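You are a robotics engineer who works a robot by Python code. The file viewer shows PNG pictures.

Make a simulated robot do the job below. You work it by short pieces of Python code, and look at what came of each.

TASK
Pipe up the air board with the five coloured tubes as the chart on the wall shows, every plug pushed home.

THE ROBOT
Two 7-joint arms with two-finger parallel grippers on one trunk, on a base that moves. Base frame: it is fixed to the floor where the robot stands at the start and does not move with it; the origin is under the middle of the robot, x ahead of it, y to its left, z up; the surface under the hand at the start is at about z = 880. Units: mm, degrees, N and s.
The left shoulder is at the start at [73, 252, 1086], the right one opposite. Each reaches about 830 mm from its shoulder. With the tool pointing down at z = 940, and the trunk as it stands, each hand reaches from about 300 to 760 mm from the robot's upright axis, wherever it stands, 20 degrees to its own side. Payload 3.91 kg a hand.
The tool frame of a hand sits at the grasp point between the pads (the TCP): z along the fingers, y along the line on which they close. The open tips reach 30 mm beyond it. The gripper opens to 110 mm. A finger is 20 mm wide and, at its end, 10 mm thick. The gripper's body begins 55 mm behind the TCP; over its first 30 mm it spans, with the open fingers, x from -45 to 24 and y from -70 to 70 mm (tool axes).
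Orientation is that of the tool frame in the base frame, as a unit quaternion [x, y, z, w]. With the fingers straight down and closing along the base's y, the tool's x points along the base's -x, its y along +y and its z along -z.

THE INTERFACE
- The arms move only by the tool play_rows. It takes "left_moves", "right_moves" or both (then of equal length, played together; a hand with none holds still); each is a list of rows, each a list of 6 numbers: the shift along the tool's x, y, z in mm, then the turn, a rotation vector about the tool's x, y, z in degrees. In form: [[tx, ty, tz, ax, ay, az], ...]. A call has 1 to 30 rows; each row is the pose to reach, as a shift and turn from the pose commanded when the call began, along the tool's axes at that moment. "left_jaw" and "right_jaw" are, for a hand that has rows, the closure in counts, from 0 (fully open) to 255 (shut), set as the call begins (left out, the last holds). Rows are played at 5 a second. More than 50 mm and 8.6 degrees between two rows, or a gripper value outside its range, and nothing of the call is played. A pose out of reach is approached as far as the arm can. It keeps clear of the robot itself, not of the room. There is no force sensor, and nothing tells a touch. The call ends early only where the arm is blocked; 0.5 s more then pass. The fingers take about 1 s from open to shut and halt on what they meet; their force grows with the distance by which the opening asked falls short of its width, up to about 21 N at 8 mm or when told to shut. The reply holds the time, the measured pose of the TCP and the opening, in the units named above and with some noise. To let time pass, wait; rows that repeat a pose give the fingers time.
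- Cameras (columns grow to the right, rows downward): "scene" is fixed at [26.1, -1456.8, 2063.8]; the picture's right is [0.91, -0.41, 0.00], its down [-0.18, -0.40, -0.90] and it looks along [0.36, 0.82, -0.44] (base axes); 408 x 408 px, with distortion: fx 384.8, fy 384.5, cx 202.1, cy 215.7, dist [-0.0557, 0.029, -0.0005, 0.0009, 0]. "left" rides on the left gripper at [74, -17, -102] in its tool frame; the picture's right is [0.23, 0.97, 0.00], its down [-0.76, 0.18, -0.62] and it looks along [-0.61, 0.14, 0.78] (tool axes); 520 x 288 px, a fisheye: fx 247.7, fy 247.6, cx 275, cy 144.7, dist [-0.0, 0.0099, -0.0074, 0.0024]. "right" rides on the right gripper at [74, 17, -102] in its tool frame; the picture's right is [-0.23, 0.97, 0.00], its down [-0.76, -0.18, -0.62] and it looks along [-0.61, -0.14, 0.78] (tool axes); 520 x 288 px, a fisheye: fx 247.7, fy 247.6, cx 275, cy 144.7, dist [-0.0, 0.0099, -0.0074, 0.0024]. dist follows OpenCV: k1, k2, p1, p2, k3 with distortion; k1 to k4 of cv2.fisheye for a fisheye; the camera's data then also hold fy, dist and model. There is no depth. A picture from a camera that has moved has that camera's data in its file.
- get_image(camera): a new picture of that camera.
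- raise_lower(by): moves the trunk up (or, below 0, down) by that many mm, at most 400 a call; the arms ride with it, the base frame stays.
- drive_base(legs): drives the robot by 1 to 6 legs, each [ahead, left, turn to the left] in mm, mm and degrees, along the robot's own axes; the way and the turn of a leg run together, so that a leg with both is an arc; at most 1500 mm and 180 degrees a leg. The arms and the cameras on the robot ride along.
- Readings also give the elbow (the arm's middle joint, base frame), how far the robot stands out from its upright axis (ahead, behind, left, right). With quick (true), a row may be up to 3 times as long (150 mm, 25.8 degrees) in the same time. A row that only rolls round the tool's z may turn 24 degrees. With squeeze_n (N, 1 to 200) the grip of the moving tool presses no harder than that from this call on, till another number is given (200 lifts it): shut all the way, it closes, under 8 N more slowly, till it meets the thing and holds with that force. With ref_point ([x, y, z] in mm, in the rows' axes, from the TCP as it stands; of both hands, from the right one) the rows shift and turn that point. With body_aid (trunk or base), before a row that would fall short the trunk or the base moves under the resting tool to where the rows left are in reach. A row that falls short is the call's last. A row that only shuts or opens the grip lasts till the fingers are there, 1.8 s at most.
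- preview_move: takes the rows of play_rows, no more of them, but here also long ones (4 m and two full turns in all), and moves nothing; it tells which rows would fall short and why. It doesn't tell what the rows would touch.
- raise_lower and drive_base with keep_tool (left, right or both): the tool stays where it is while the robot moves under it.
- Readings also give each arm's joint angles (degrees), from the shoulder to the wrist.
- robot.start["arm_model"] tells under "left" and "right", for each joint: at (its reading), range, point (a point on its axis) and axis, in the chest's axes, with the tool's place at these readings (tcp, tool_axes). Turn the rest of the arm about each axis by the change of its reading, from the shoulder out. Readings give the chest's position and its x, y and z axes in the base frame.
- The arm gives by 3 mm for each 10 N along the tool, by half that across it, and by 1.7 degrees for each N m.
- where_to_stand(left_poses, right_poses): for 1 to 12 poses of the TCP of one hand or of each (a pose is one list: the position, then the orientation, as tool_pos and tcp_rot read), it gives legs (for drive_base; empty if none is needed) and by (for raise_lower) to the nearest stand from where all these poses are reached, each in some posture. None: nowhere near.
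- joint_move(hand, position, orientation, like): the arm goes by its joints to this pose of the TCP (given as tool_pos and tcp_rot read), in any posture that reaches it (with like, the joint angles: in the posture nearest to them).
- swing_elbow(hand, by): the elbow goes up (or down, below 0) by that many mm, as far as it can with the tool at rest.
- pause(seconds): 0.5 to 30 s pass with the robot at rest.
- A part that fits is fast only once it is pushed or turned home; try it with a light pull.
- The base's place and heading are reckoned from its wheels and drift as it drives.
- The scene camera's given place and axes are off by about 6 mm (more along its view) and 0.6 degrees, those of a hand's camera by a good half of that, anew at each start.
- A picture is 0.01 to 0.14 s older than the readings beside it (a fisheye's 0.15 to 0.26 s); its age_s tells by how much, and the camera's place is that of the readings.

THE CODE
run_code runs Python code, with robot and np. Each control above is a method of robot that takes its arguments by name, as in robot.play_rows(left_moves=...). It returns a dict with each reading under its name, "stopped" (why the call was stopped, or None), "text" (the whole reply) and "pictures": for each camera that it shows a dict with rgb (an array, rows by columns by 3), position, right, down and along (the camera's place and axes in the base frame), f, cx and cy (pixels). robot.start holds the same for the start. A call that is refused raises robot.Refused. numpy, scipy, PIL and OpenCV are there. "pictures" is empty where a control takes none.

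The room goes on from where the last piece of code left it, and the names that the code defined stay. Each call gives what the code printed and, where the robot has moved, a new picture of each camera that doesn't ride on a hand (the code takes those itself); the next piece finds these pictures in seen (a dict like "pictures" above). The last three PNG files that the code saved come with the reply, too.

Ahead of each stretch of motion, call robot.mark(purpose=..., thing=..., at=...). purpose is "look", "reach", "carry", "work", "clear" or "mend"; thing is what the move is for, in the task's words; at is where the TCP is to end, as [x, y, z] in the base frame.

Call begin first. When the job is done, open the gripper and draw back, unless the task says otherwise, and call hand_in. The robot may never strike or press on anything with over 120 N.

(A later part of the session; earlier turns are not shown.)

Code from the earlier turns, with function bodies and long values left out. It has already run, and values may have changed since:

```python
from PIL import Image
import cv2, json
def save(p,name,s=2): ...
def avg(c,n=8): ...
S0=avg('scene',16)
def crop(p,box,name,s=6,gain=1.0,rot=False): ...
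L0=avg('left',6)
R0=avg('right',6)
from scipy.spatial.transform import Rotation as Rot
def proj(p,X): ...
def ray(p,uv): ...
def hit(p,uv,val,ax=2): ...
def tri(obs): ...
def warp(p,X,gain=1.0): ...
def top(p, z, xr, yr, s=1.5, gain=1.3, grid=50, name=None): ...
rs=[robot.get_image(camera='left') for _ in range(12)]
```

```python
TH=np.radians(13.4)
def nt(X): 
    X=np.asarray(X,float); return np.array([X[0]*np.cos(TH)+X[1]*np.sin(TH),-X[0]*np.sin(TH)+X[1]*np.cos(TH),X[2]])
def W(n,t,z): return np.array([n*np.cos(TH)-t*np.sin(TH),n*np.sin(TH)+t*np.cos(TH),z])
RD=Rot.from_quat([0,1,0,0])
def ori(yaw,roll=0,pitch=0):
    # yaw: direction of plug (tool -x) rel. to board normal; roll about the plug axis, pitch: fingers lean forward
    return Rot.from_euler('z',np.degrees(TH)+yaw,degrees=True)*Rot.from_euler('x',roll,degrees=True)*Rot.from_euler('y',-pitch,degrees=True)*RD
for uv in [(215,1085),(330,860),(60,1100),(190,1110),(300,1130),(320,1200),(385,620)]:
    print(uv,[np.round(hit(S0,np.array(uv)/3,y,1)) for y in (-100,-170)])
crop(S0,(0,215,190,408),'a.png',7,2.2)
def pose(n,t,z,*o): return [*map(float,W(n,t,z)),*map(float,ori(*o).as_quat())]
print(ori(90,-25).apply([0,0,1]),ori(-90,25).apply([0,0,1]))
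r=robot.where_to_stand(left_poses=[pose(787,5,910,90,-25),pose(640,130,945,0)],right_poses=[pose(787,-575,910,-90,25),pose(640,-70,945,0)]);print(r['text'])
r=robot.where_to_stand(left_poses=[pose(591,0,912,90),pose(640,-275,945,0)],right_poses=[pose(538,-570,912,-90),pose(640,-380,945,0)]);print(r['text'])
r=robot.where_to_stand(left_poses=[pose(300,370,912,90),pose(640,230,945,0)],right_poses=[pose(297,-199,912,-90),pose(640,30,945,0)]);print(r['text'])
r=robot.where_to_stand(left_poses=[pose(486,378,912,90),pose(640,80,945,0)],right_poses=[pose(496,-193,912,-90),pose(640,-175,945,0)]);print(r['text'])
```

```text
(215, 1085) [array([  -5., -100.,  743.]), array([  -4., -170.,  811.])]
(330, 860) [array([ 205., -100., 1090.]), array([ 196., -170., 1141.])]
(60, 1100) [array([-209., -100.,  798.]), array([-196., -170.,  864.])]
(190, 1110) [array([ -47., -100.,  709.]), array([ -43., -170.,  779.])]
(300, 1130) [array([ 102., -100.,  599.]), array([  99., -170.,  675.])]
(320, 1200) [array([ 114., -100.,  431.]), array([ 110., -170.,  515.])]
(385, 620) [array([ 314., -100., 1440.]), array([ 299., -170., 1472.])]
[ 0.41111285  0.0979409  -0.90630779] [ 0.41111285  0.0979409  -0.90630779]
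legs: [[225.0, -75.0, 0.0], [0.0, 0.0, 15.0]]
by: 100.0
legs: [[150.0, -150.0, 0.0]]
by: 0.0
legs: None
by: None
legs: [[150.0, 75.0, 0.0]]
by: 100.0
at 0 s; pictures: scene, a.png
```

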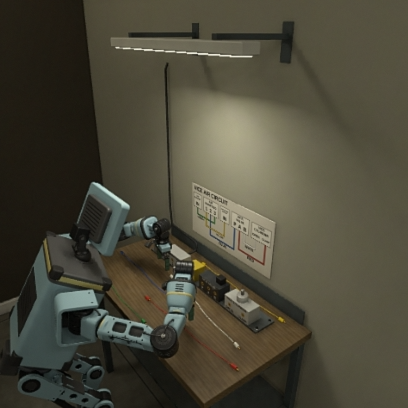

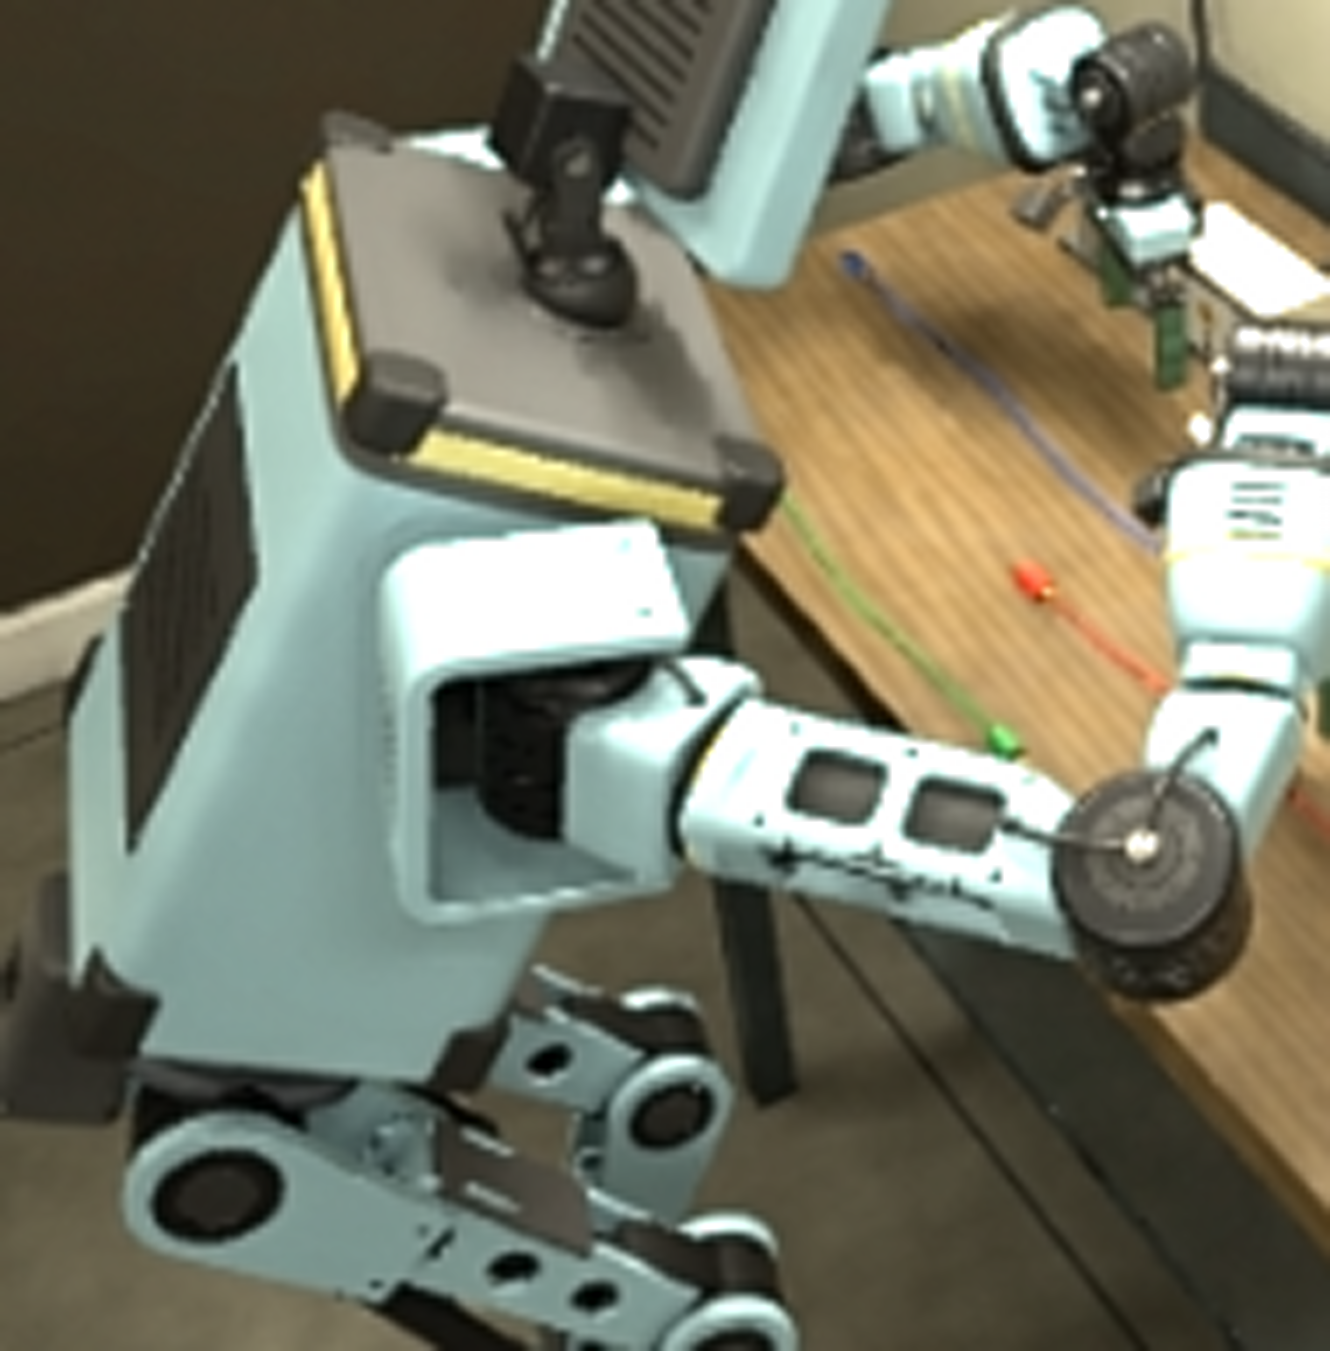

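```python
from scipy.optimize import least_squares
AM=robot.start['arm_model']
def fk(h,q):
    m=AM[h];R=np.eye(3);p=np.zeros(3);pts=[]
    for i in range(7):
        a=np.array(m['axis'][i]);a=a/np.linalg.norm(a);c=np.array(m['point'][i])
        pts.append(R@c+p)
        Ri=Rot.from_rotvec(a*np.radians(q[i]-m['at'][i])).as_matrix()
        p=R@(c-Ri@c)+p;R=R@Ri
    return R@np.array(m['tcp'])+p,R@np.array(m['tool_axes']).T,pts
CP=np.array(robot.start['chest position']);CA=np.array(robot.start['chest axes']).T
print(CP+CA@fk('left',AM['left']['at'])[0],np.round(CA@fk('left',AM['left']['at'])[1],2))
def ik(h,pos,R,stand,dz=0,q0=None):
    nr,tr,hd=stand
    Rb=Rot.from_euler('z',hd+np.degrees(TH),degrees=True).as_matrix();pb=W(nr,tr,0)
    cp=pb+Rb@CP+[0,0,dz];ca=Rb@CA
    pt=ca.T@(pos-cp);Rt=ca.T@R.as_matrix()
    rg=np.array(AM[h]['range']);mid=rg.mean(1);hf=(rg[:,1]-rg[:,0])/2
    def f(q):
        p,Rq,_=fk(h,q)
        return np.r_[p-pt,Rot.from_matrix(Rt.T@Rq).as_rotvec()*300,1.0*((q-mid)/hf)**5]
    q0=np.clip(AM[h]['at'] if q0 is None else q0,rg[:,0]+1,rg[:,1]-1)
    s=least_squares(f,q0,bounds=(rg[:,0],rg[:,1]),max_nfev=60)
    el=cp+ca@fk(h,s.x)[2][3]
    return np.linalg.norm(s.fun[:6]),s.x,nt(el)
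jobs=[('wL','left',591,0,912,90,0),('B','left',640,-275,945,0,0),('wR','right',538,-570,912,-90,0),('OPEN','right',640,-380,945,0,0),
('bL','left',486,378,912,90,0),('M2','left',640,80,945,0,0),('bR','right',496,-193,912,-90,0),('P','right',640,-175,945,0,0),
('rL','left',394,-71,912,90,0),('A','left',640,-225,945,0,0),('rR','right',450,-657,912,-90,0),('CL','right',640,-480,945,0,0),
('yL','left',787,5,910,90,-25),('M1','left',640,130,945,0,0),('yR','right',787,-575,910,-90,25),('YIN','right',640,-70,945,0,0),
('gL','left',300,370,912,90,0),('BL','left',640,230,945,0,0),('gR','right',297,-199,912,-90,0),('M3','right',640,30,945,0,0)]
for st in [(110,-170,0),(60,0,0)]:
    print(st)
    for nm,h,n,t,z,yw,rl in jobs:
        e,q,el=ik(h,W(n,t,z),ori(yw,rl),st);print(nm,round(e,1),np.round(q),np.round(el))
```

```text
[ 533.74285  148.7     1001.30837] [[-1. -0. -0.]
 [-0.  1.  0.]
 [ 0.  0. -1.]]
(110, -170, 0)
wL 0.0 [130.  40. -99. 110. -84.  85. -21.] [ 453.  275. 1126.]
B 0.0 [ 131.   -9.  -97.   61.  -77.   88. -111.] [5.030e+02 1.000e+00 1.141e+03]
wR 0.0 [123.  78. -90. 117. -89.  92. -51.] [ 281. -741. 1091.]
OPEN 0.0 [ 134.   42.  -99.   99.  -81.   88. -123.] [ 446. -620. 1142.]
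bL 0.0 [ 48. 106. -27. 108. -78.  76. -79.] [ 186.  406. 1169.]
M2 0.0 [ 133.   47.  -98.  100.  -82.   89. -128.] [ 428.  304. 1135.]
bR 0.0 [131.  18. -98. 117. -83.  82.   7.] [ 503. -499. 1143.]
P 0.0 [ 133.   11.  -99.   82.  -77.   85. -110.] [ 509. -454. 1155.]
rL 0.0 [132.  30. -96. 143. -85.  82.  22.] [ 481.  222. 1142.]
A 0.0 [ 132.    0.  -98.   72.  -76.   86. -110.] [ 510.   55. 1151.]
rR 0.0 [ 50. 113. -32. 124. -77.  69. -69.] [ 169. -735. 1204.]
CL 0.0 [ 133.   54.  -99.   99.  -83.   90. -136.] [ 399. -673. 1131.]
yL 0.0 [ 122.   30.  -93.   80. -108.   72.  -36.] [ 487.  221. 1093.]
M1 0.0 [ 130.   53.  -95.   99.  -84.   92. -134.] [ 405.  330. 1122.]
yR 0.0 [ 109.   51.  -72.   75. -109.   74.  -67.] [ 412. -662. 1051.]
YIN 0.0 [ 131.   -8.  -97.   62.  -77.   87. -111.] [ 504. -347. 1143.]
gL 0.0 [102. 131. -79. 133. -83.  79. -88.] [  -3.  351. 1155.]
BL 0.0 [ 131.   62.  -96.   93.  -85.   93. -149.] [ 362.  363. 1117.]
gR 4.5 [129.   4. -90. 144. -85.  84.  50.] [ 514. -414. 1135.]
M3 24.1 [ 127.  -23.  -90.   43.  -85.   90. -114.] [ 476. -264. 1118.]
(60, 0, 0)
wL 0.0 [ 130.   10. -100.   82.  -80.   83.  -19.] [ 463.  279. 1134.]
B 100.2 [ 126.  -23.  -90.   42.  -86.   82. -114.] [ 426.   94. 1114.]
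wR 0.0 [124.  78. -91.  84. -90.  92. -84.] [ 230. -572. 1092.]
OPEN 0.0 [ 129.   53.  -94.   81.  -86.   93. -152.] [ 356. -499. 1116.]
bL 0.0 [127.  76. -94. 119. -88.  91. -46.] [ 243.  568. 1097.]
M2 0.0 [ 132.   18. -100.   77.  -78.   86. -122.] [ 453.  325. 1149.]
bR 0.0 [124.  48. -92. 121. -87.  90. -17.] [ 378. -478. 1102.]
P 0.0 [ 132.   31. -100.   84.  -80.   87. -128.] [ 428. -399. 1143.]
rL 0.0 [131.   1. -96. 110. -82.  81.  18.] [ 461.  227. 1145.]
A 64.4 [ 126.  -23.  -90.   39.  -86.   86. -118.] [ 426.   94. 1115.]
rR 0.0 [-19.  87.  55.  84. -92.  94. -98.] [ 151. -585. 1079.]
CL 0.0 [ 127.   58.  -92.   70.  -88.   95. -167.] [ 335. -517. 1109.]
yL 0.0 [ 121.   -5.  -93.   38. -105.   71.  -44.] [ 462.  193. 1088.]
M1 0.0 [ 133.   25. -100.   82.  -79.   87. -125.] [ 442.  366. 1147.]
yR 13.5 [ 116.   33.  -42.   11. -124.   70. -117.] [ 424. -416. 1084.]
YIN 0.0 [ 132.   16. -100.   76.  -77.   86. -121.] [ 455. -317. 1149.]
gL 43.3 [135. 102. -99. 144. -83.  96. -47.] [  96.  584. 1073.]
BL 0.0 [ 133.   38. -100.   86.  -80.   88. -133.] [ 408.  434. 1140.]
gR 70.5 [ 94.  42. -58. 144. -84. 115.   9.] [ 375. -456.  982.]
M3 0.0 [ 131.   -0.  -99.   61.  -76.   87. -120.] [ 461. -221. 1143.]
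at 0 s; pictures: none, as the robot has not moved
```

```python
def Wg(N,T,Z): return np.stack([N*np.cos(TH)-T*np.sin(TH),N*np.sin(TH)+T*np.cos(TH),Z+0*N],-1)
def gridim(im,hv,vv,s,grid):
    im=im.copy();ov=im.copy()
    for x in np.arange(np.ceil(vv[0]/grid)*grid,vv[1],grid):
        r=int(round((vv[1]-x)*s));cv2.line(ov,(0,r),(im.shape[1],r),(0,255,255),1)
        for a in (im,ov):cv2.putText(a,str(int(x)),(2,r-2),0,0.45,(255,255,0),1)
    for y in np.arange(np.ceil(hv[0]/grid)*grid,hv[1],grid):
        c=int(round((hv[1]-y)*s));cv2.line(ov,(c,0),(c,im.shape[0]),(0,255,255),1)
        for a in (im,ov):cv2.putText(a,str(int(y)),(c+2,12),0,0.45,(255,255,0),1)
    return cv2.addWeighted(im,0.75,ov,0.25,0)
def face(p,n,tr,zr=(870,1030),s=2,gain=1.5,grid=20):
    ts=tr[1]-np.arange(int((tr[1]-tr[0])*s))/s; zs=zr[1]-np.arange(int((zr[1]-zr[0])*s))/s
    T,Z=np.meshgrid(ts,zs); im=warp(p,Wg(np.full_like(T,n),T,Z),gain)
    return gridim(im,tr,zr,s,grid) if grid else im
def plan(p,z,nr,tr,s=2,gain=1.4,grid=50):
    ts=tr[1]-np.arange(int((tr[1]-tr[0])*s))/s; ns=nr[1]-np.arange(int((nr[1]-nr[0])*s))/s
    T,N=np.meshgrid(ts,ns); im=warp(p,Wg(N,T,np.full_like(T,z)),gain)
    return gridim(im,tr,nr,s,grid) if grid else im
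def out(name,*ims,ax=0):
    if ax==0:
        w=max(i.shape[1] for i in ims); ims=[np.pad(i,((0,4),(0,w-i.shape[1]),(0,0))) for i in ims]
    else:
        w=max(i.shape[0] for i in ims); ims=[np.pad(i,((0,w-i.shape[0]),(0,4),(0,0))) for i in ims]
    Image.fromarray(np.concatenate(ims,ax)).save(name)
for u in [(100,144.5),(240,142.5),(300,142),(350,142.3),(470,142.8)]: print(np.round(nt(hit(L0,u,880)),1))
out('a.png',face(L0,660,(-560,320)),face(S0,646,(-560,320)))
out('b.png',plan(S0,887,(220,900),(-760,520),1.3,1.6))
```

```text
[ 652.2 -223.   880. ]
[650.3 -20.9 880. ]
[649.9  47.8 880. ]
[650.5 107.4 880. ]
[651.5 301.  880. ]
at 0 s; pictures: a.png, b.png
```

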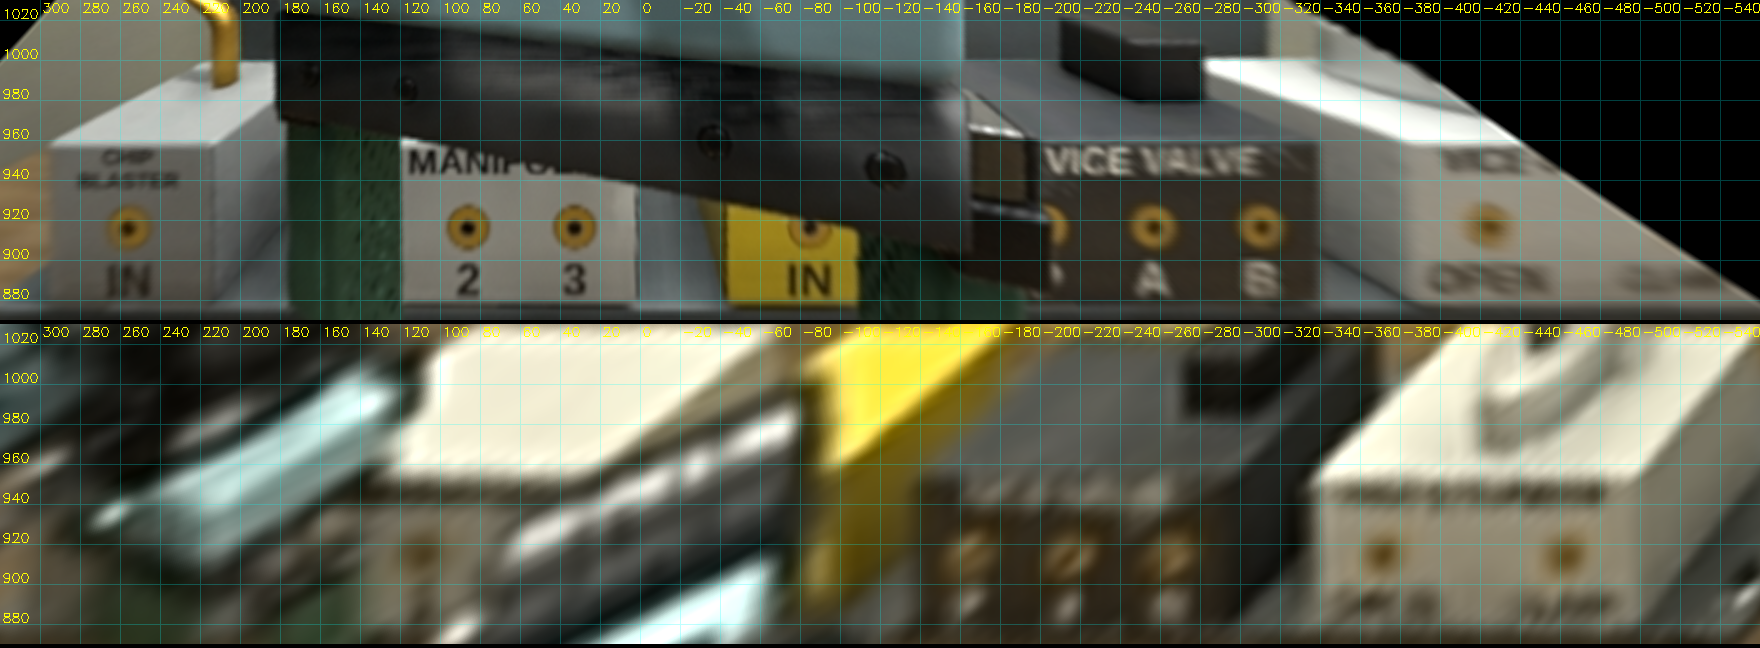

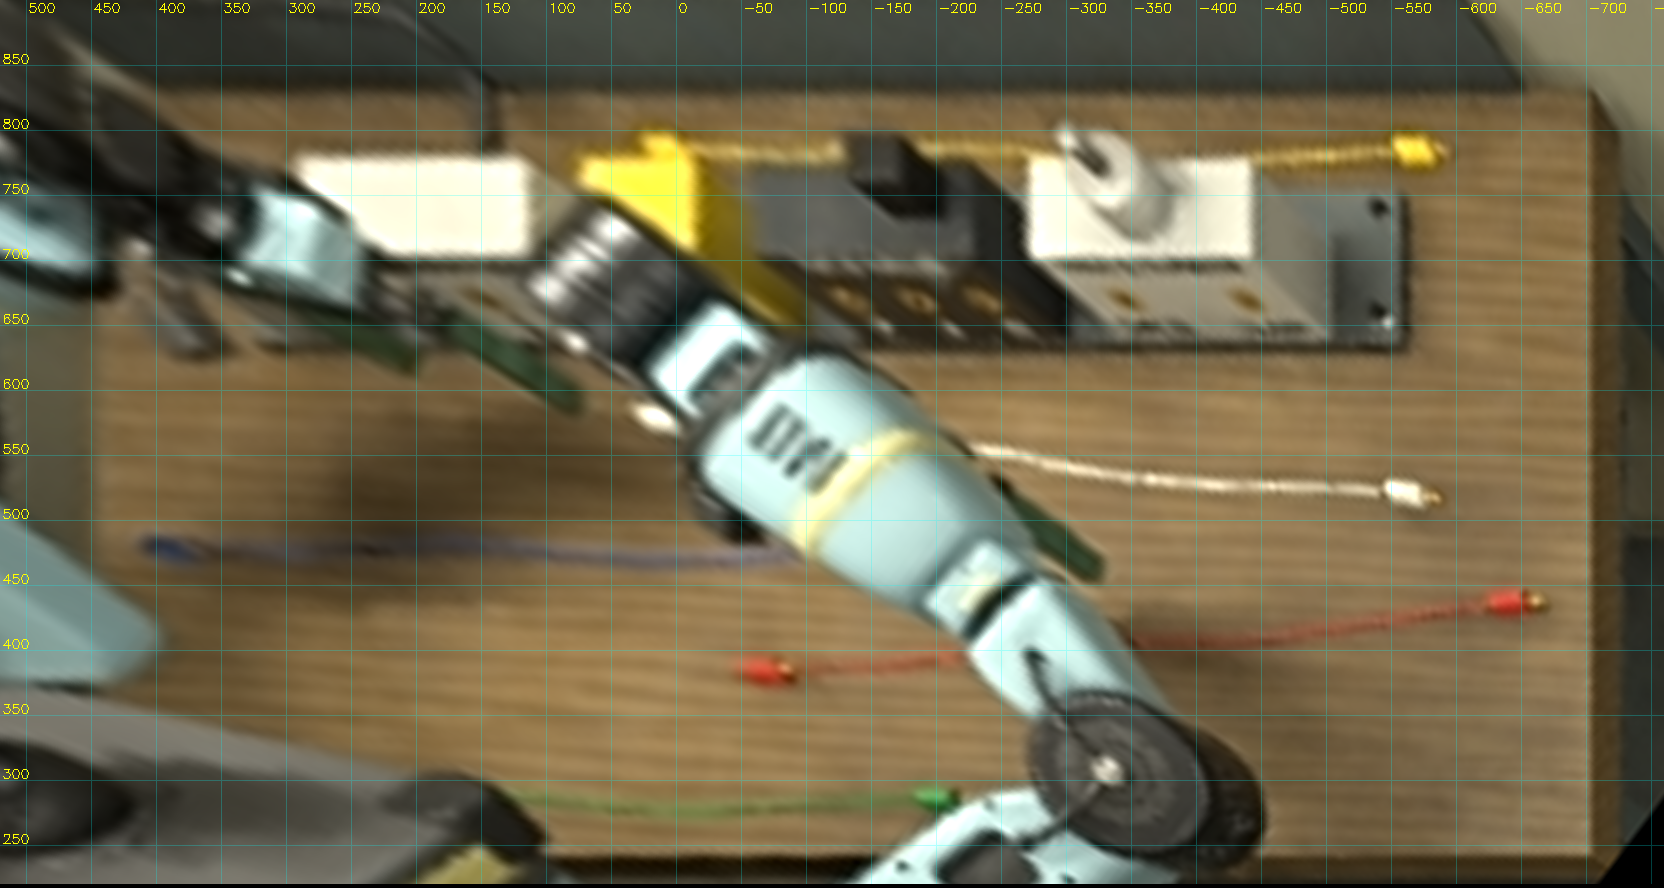

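```python
log=[]
def rd(r):
    global last
    last=r;log.append({k:v for k,v in r.items() if k!='pictures'})
    s=''
    for h in ('left','right'):
        R=Rot.from_quat(r[h+'_tcp_rot'])
        e=(Rot.from_euler('z',-TH)*R*RD.inv()).as_euler('ZXY',degrees=True)
        s+=f"{h[0]} {np.round(nt(r[h+'_tool_pos']),1)} yrp {np.round(e,1)} w {r[h+'_width']} q {np.round(r[h+'_joint angles']).astype(int)}\n"
    print(s+f"t {r['time_s']} stopped {r['stopped']} base {r['robot x, y, heading']} chest {r['chest position']}")
robot.mark(purpose='reach',thing='white tube',at=[float(v) for v in W(613,-41,1000)])
r=robot.drive_base(legs=[[102,-179,13.4]]);rd(r);print(r['text'])
L1=avg('left',4);R1=avg('right',4);S1=avg('scene',6)
save(L1,'a.png',3);save(R1,'b.png',3)
out('c.png',plan(S1,887,(220,900),(-760,520),1.3,1.6))
for p in (L1,R1): print({k:v for k,v in p.items() if k in('position','right','down','along')})
```

```text
l [613.6 -39.8 999.4] yrp [0.2 0.  0.1] w 110.1 q [ 117   29  -67   93  -92  111 -117]
r [ 578.8 -429.3 1000. ] yrp [0. 0. 0.] w 110.0 q [ 112   44  -59  105  -90  115 -121]
t 2.3 stopped None base [124.8, -163.1, 13.2] chest [175.6, -151.4, 1097.1]
time_s: 2.3
left_tool_pos: [606.1, 103.5, 999.4]
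left_tcp_rot: [-0.118, 0.993, 0.0, -0.001]
left_width: 110.1
left_joint angles: [117.3, 29.3, -67.2, 93.3, -91.9, 111.3, -116.9]
left_elbow: [398.3, 301.9, 1080.4]
right_tool_pos: [662.5, -283.5, 1000.0]
right_tcp_rot: [-0.117, 0.993, 0.0, 0.0]
right_width: 110.0
right_joint angles: [111.5, 44.1, -59.2, 104.9, -90.4, 115.2, -121.1]
right_elbow: [552.3, -539.8, 1061.3]
trunk travel left (down, up): [-350.0, 164.0]
robot x, y, heading: [124.8, -163.1, 13.2]
stands out: [583.0, 307.0, 467.0, 543.0]
chest position: [175.6, -151.4, 1097.1]
chest axes: [[0.8362, 0.1997, -0.5108], [-0.2325, 0.9726, -0.0005], [0.4967, 0.1192, 0.8597]]
{'position': array([ 536.6,   71.1, 1100.8]), 'right': array([-0.4476,  0.8943, -0.0013]), 'down': array([0.6992, 0.3509, 0.6229]), 'along': array([ 0.5574,  0.2779, -0.7823])}
{'position': array([ 585.9, -283.4, 1101. ]), 'right': array([-6.2e-03,  1.0e+00, -7.0e-04]), 'down': array([0.7814, 0.0052, 0.624 ]), 'along': array([ 0.624 ,  0.0033, -0.7814])}
at 2 s; pictures: scene, a.png, b.png, c.png
```

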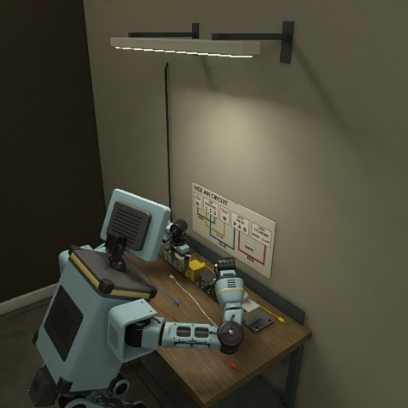

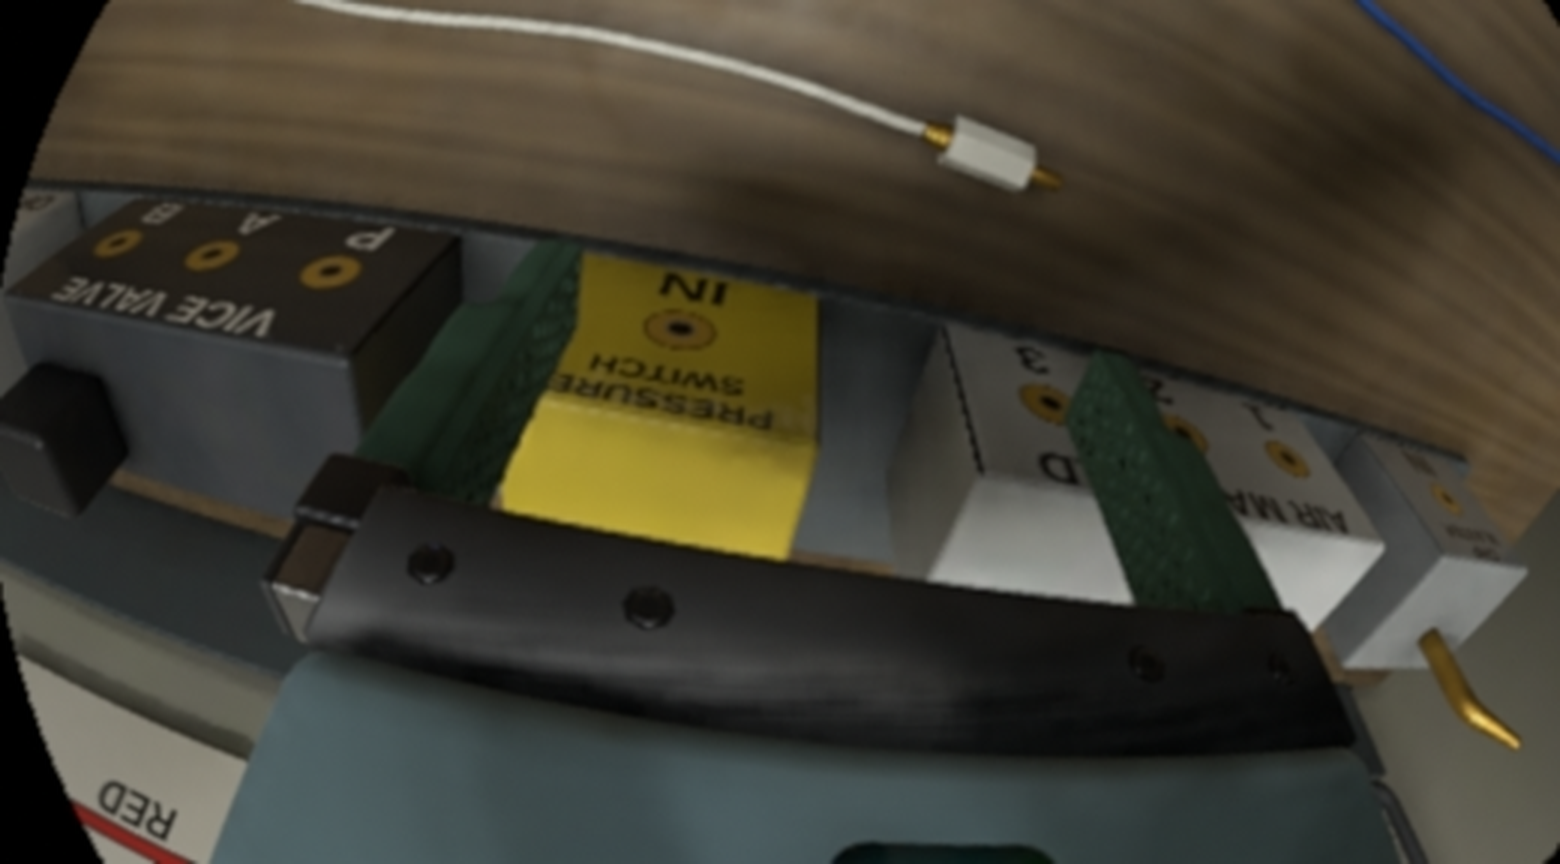

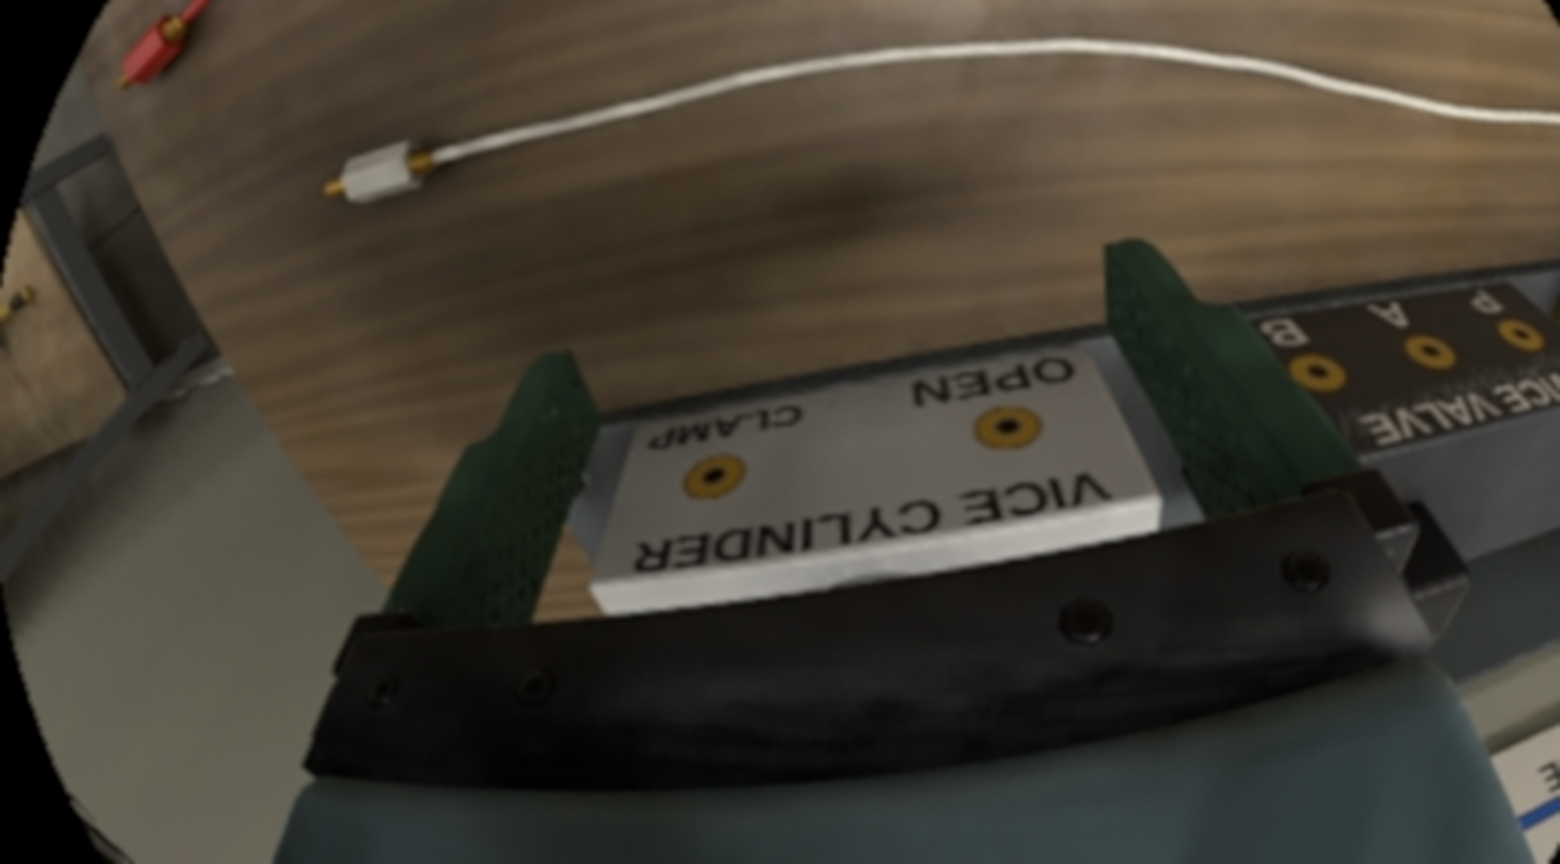

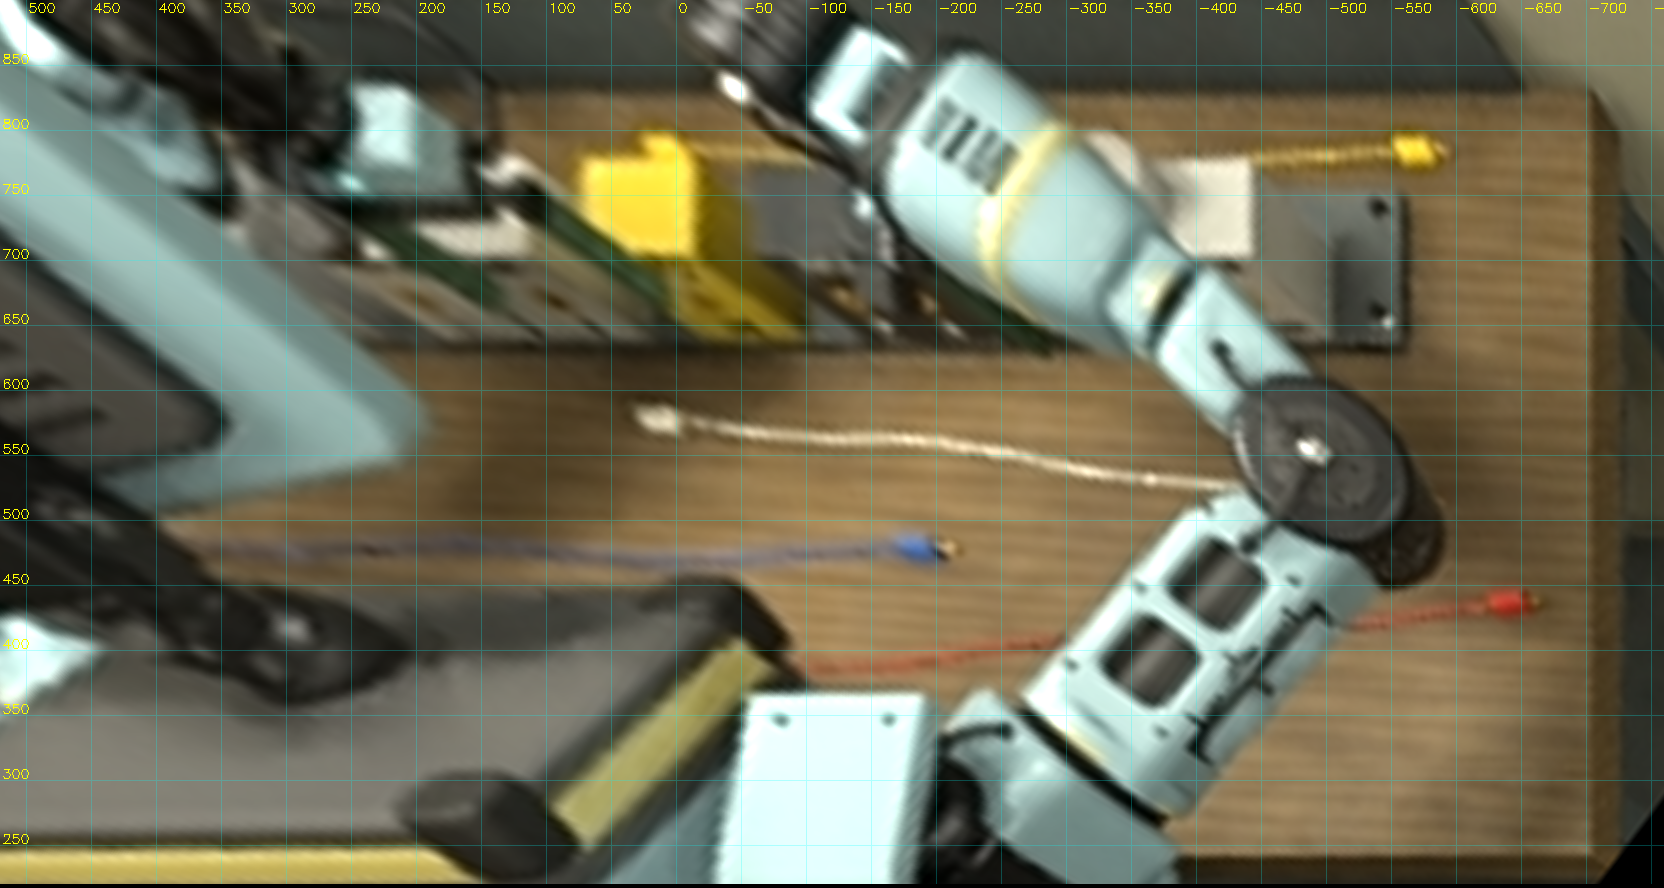

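```python
def cropim(p,box,s=8,gain=1.4):
    x0,y0,x1,y1=box
    a=np.clip(np.asarray(p['rgb'],np.float32)[y0:y1,x0:x1]*gain,0,255)
    return np.clip(cv2.resize(a,None,fx=s,fy=s,interpolation=cv2.INTER_CUBIC),0,255).astype(np.uint8)
out('a.png',cropim(L1,(300,30,365,75),13),cropim(R1,(98,35,163,80),13),ax=1)
out('b.png',face(L1,650,(-540,290),(870,990)),face(R1,650,(-540,290),(870,990)),face(L0,650,(-540,290),(870,990)))
out('c.png',plan(L1,887,(560,620),(-40,40),8,1.4,10),plan(R1,887,(510,570),(-610,-530),8,1.4,10),ax=1)
```

```text
at 2 s; pictures: a.png, b.png, c.png
```

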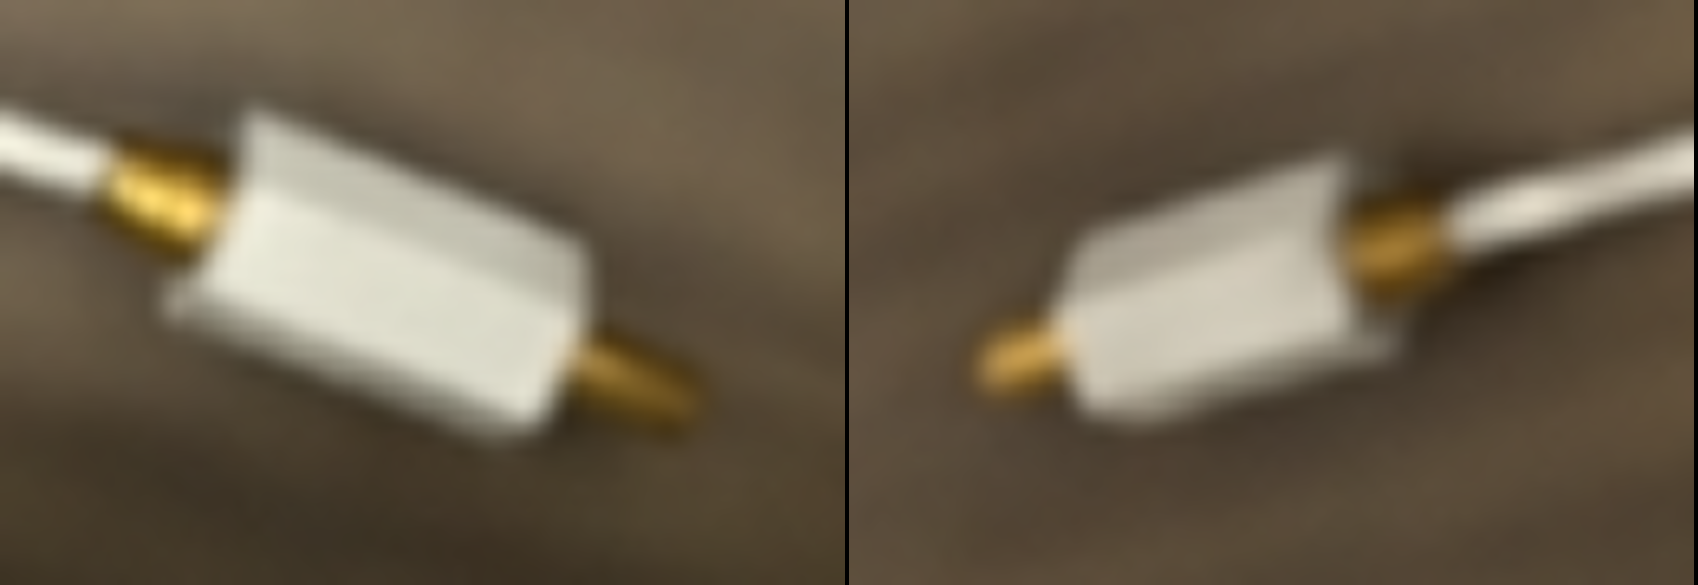

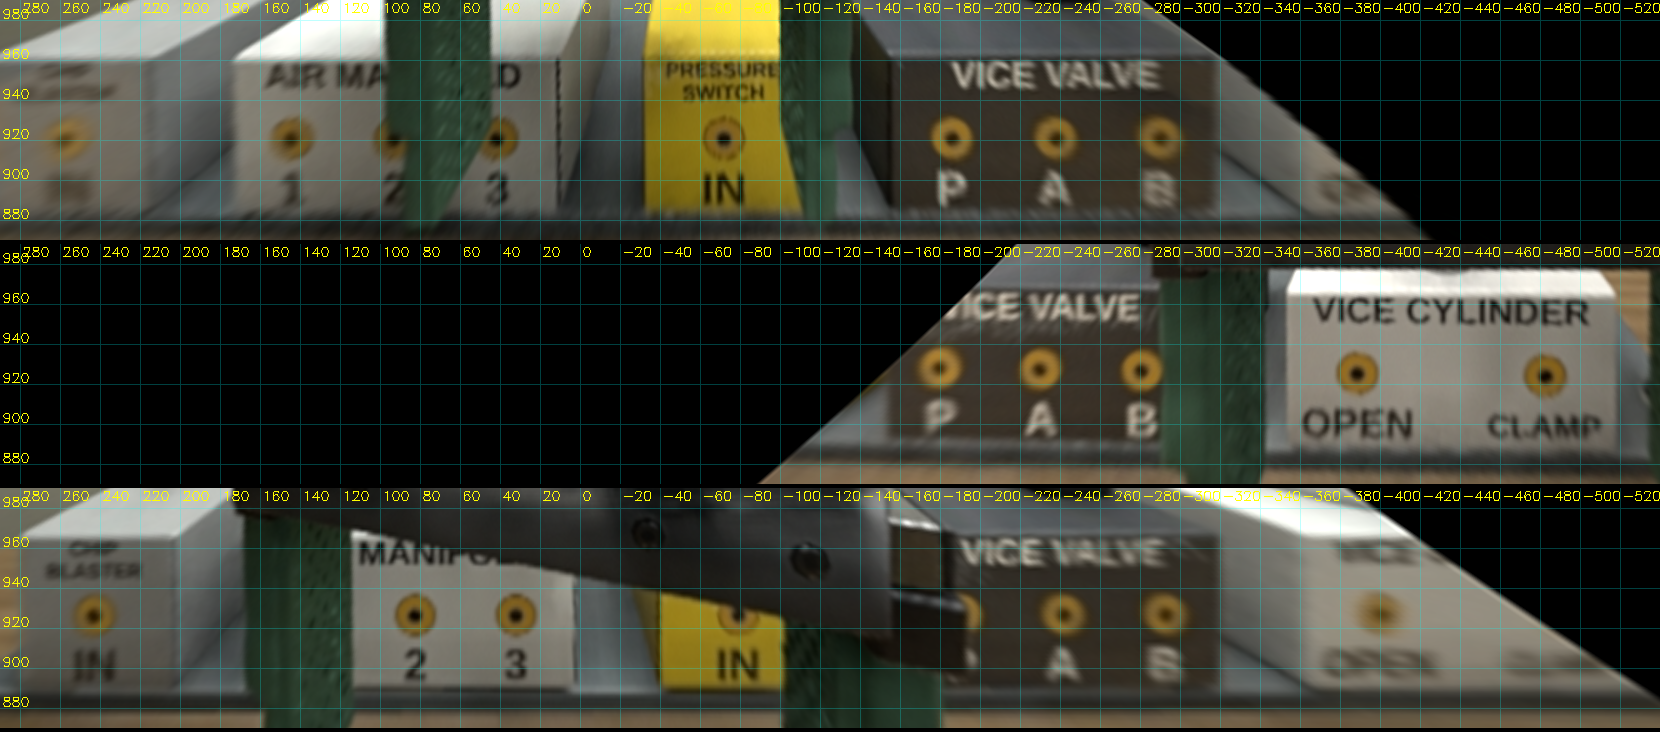

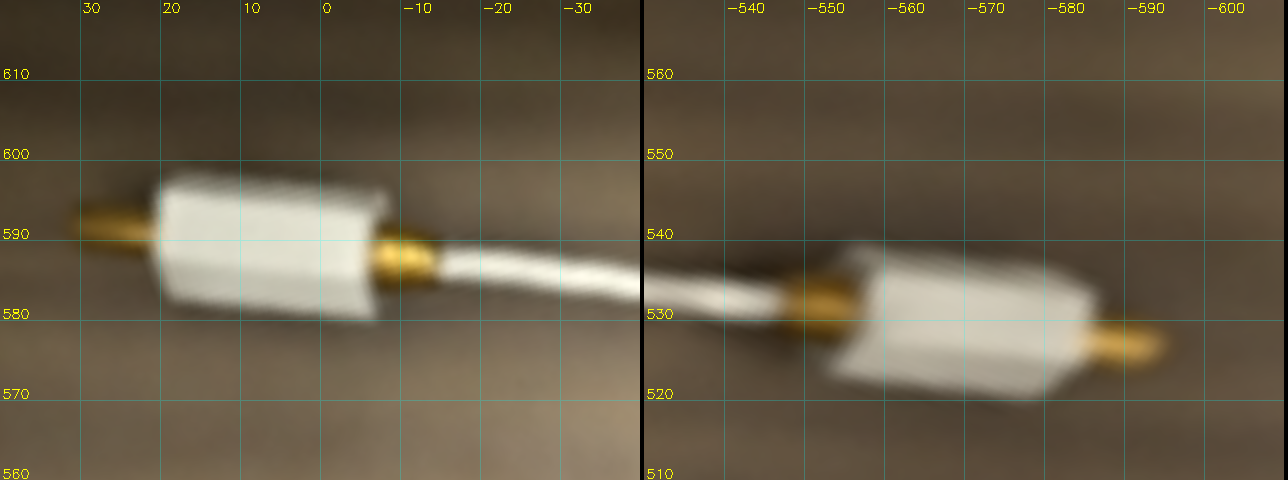

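```python
def toolcam(h,p):
    s=1 if h=='right' else -1
    q=dict(p);
    # nominal axes in the tool frame
    Rt=RD.as_matrix(); 
    a=np.array([-0.6070,-s*0.1404,0.7822]);r_=np.array([-s*0.2262,0.9741,0]);r_-=a*(a@r_)/(a@a)
    a/=np.linalg.norm(a);r_/=np.linalg.norm(r_)
    q.update(position=np.array([74.,17.*s,-102.]),right=r_,along=a,down=np.cross(a,r_));return q
tl=toolcam('left',L1);tr_=toolcam('right',R1);print(tl['down'],tr_['down'])
def tplane(p,y,s=6):
    xs=30-np.arange(60*s)/s;zs=-60+np.arange(105*s)/s
    X,Z=np.meshgrid(xs,zs);im=warp(p,np.stack([X,np.full_like(X,y),Z],-1),3.0)
    return gridim(im,(-30,30),(-45,60),s,10)
out('a.png',tplane(tl,55),tplane(tl,-55),tplane(tr_,55),tplane(tr_,-55),ax=1)
for uv in [(128,163),(105,213),(432,204),(450,248),(143,187),(216,202),(382,221),(427,222)]: print(uv,np.round(hit(tl,uv,24,0),1))
from scipy.interpolate import PchipInterpolator
def mk(n,t,z,yaw=0,roll=0,pitch=0): return np.array([n,t,z,yaw,roll,pitch],float)
def PR(v): return W(*v[:3]),ori(*v[3:])
def meas(h,r=None):
    r=r or last
    e=(Rot.from_euler('z',-TH)*Rot.from_quat(r[h+'_tcp_rot'])*RD.inv()).as_euler('ZXY',degrees=True)
    return np.r_[nt(r[h+'_tool_pos']),e[0],e[1],-e[2]]
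cmd={'left':mk(613.2,-39.2,1000.0,0.05),'right':mk(578.8,-429.5,1000.0,0.0)}
def rows_of(c,poses):
    p0,R0_=PR(c);rows=[]
    for v in poses:
        p,R=PR(v);rows.append([float(x) for x in np.r_[R0_.inv().apply(p-p0),(R0_.inv()*R).as_rotvec(degrees=True)]])
    return rows
def cost(a,b,v,w):
    return max(np.linalg.norm(a[:3]-b[:3])/v,np.degrees((ori(*a[3:]).inv()*ori(*b[3:])).magnitude())/w)
def paths(ways,v=36,w=7.0,n=None):
    # ways: hand -> list of waypoints (equal length), played in step
    hs=list(ways);K=len(ways[hs[0]]);pts={h:np.array([cmd[h]]+list(ways[h])) for h in hs}
    c=[max(max(cost(pts[h][k],pts[h][k+1],v,w) for h in hs),0.8) for k in range(K)]
    s=np.r_[0,np.cumsum(c)];N=n or max(2,int(np.ceil(s[-1]*1.1+1)))
    while True:
        u=np.arange(1,N+1)/N;a=min(0.5,2.0/N)
        e=np.where(u<a,u*u/(2*a),np.where(u>1-a,1-a-(1-u)**2/(2*a),u-a/2))/(1-a)
        res={h:PchipInterpolator(s,pts[h])(e*s[-1]) for h in hs}
        if all(cost(x,y,49,8.4)<=1 for h in hs for x,y in zip([cmd[h]]+list(res[h][:-1]),res[h])):return res
        N+=1
def jaw(mm): return int(np.clip(round(255*(1-mm/110)),0,255))
def go(left=None,right=None,lj=None,rj=None,v=36,w=7.0,n=None,preview=False,**kw):
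    ways={h:x for h,x in (('left',left),('right',right)) if x is not None}
    res=paths(ways,v,w,n);args={h+'_moves':rows_of(cmd[h],res[h]) for h in res}
    if preview:
        r=robot.preview_move(**args);print(len(next(iter(res.values()))),'rows:',r['text']);return
    if lj is not None:args['left_jaw']=jaw(lj)
    if rj is not None:args['right_jaw']=jaw(rj)
    r=robot.play_rows(**args,**kw)
    for h in res:cmd[h]=res[h][-1].copy()
    rd(r)
    for h in res:print(h,'meas-cmd',np.round(meas(h)-cmd[h],1))
    if r['stopped']:print(r['text'])
    return r
def mark(p,thing,v): robot.mark(purpose=p,thing=thing,at=[round(float(x),1) for x in W(*v[:3])])
def tcp_for(pl,yaw,roll=0,d=24.0,back=0.0):
    R=ori(yaw,roll);p=W(*pl)-R.apply([-back,0,d]);return np.r_[nt(p),yaw,roll,0]
hl=tcp_for((588.5,7,887),84.8,-8,24+35);hr=tcp_for((529.5,-568,887),-96,0,24+35)
wl=[mk(590,-14,985,45,-4),hl];wr=[mk(550,-510,985,-50),hr]
go(wl,wr,preview=True)
```

```text
[-0.7619277   0.17693055 -0.62302629] [-0.7619277  -0.17693055 -0.62302629]
(128, 163) [ 24.  -47.5 -57.7]
(105, 213) [ 24.  -46.4 -75. ]
(432, 204) [ 24.   53.6 -55.7]
(450, 248) [ 24.   52.6 -74.7]
(143, 187) [ 24.  -39.9 -64.6]
(216, 202) [ 24.  -20.4 -64.6]
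(382, 221) [ 24.   26.9 -64.4]
(427, 222) [ 24.   46.4 -64.1]
17 rows: every row is in reach
at 2 s; pictures: scene, a.png
```

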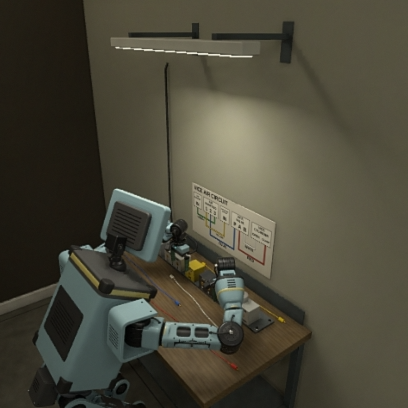

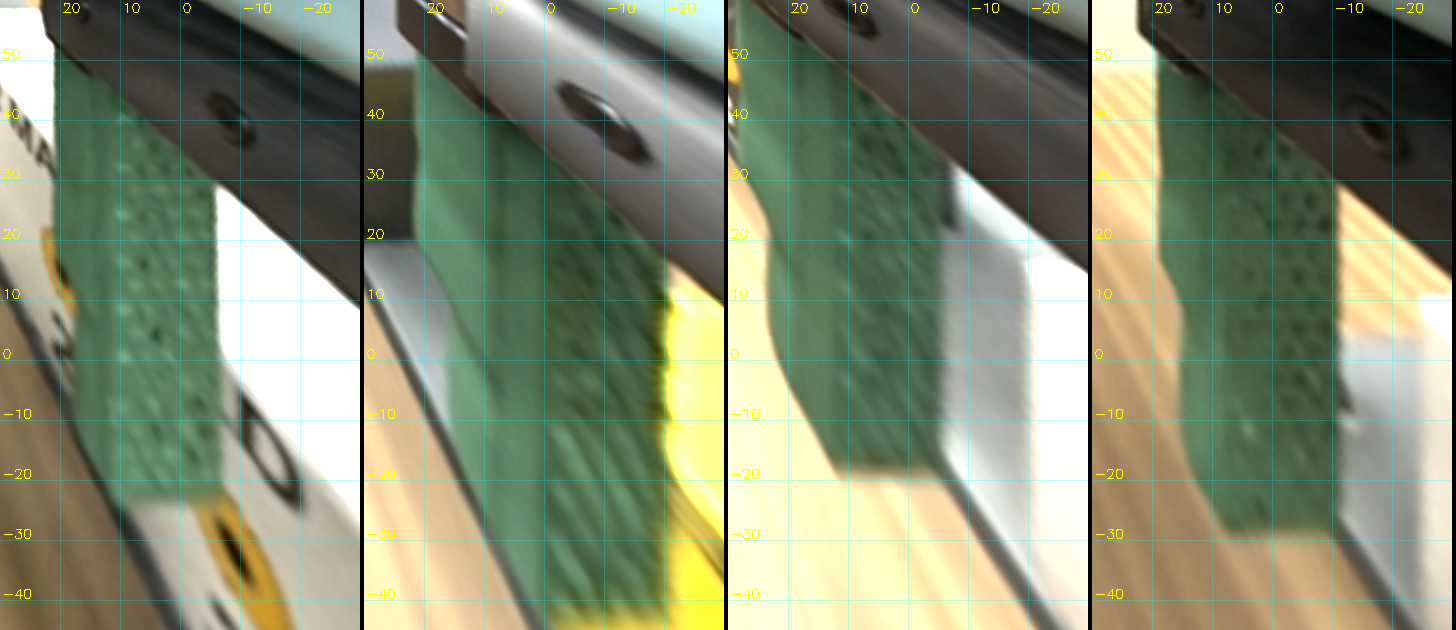

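```python
views=[]
def addview(h,p,stand,c=None,r=None,tag=''):
    r=r or last
    v=dict(h=h,p=p,stand=stand,cmd=None if c is None else np.array(c),meas=meas(h,r),q=np.array(r[h+'_joint angles']),chest=np.array(r['chest position']),cax=np.array(r['chest axes']),w=r[h+'_width'],obs={},tag=tag)
    views.append(v);return v
vL0=addview('left',L0,0,None,robot.start,'start');vR0=addview('right',R0,0,None,robot.start,'start')
vL1=addview('left',L1,1,None,last,'A');vR1=addview('right',R1,1,None,last,'A')
stand=1
def snap(h,tag='',n=4): return addview(h,avg(h,n),stand,cmd[h],last,tag)
mark('reach','white tube',hl)
go(wl,wr,lj=36,rj=36)
vL=snap('left','hover w');vR=snap('right','hover w')
save(vL['p'],'a.png',3);save(vR['p'],'b.png',3)
```

```text
l [582.5   7.6 944.2] yrp [85.  -8.   0.1] w 35.4 q [118  45 -79 112 -95  95 -29]
r [ 530.2 -569.1  946.9] yrp [-95.9  -0.   -0.2] w 35.8 q [113  72 -73 114 -88 100 -42]
t 6.1 stopped None base [125.1, -163.4, 13.3] chest [174.6, -152.9, 1099.1]
left meas-cmd [ 2.2 -0.1 -1.2  0.2  0.  -0.1]
right meas-cmd [ 0.7 -1.1  0.9  0.1 -0.   0.2]
at 6 s; pictures: scene, a.png, b.png
```

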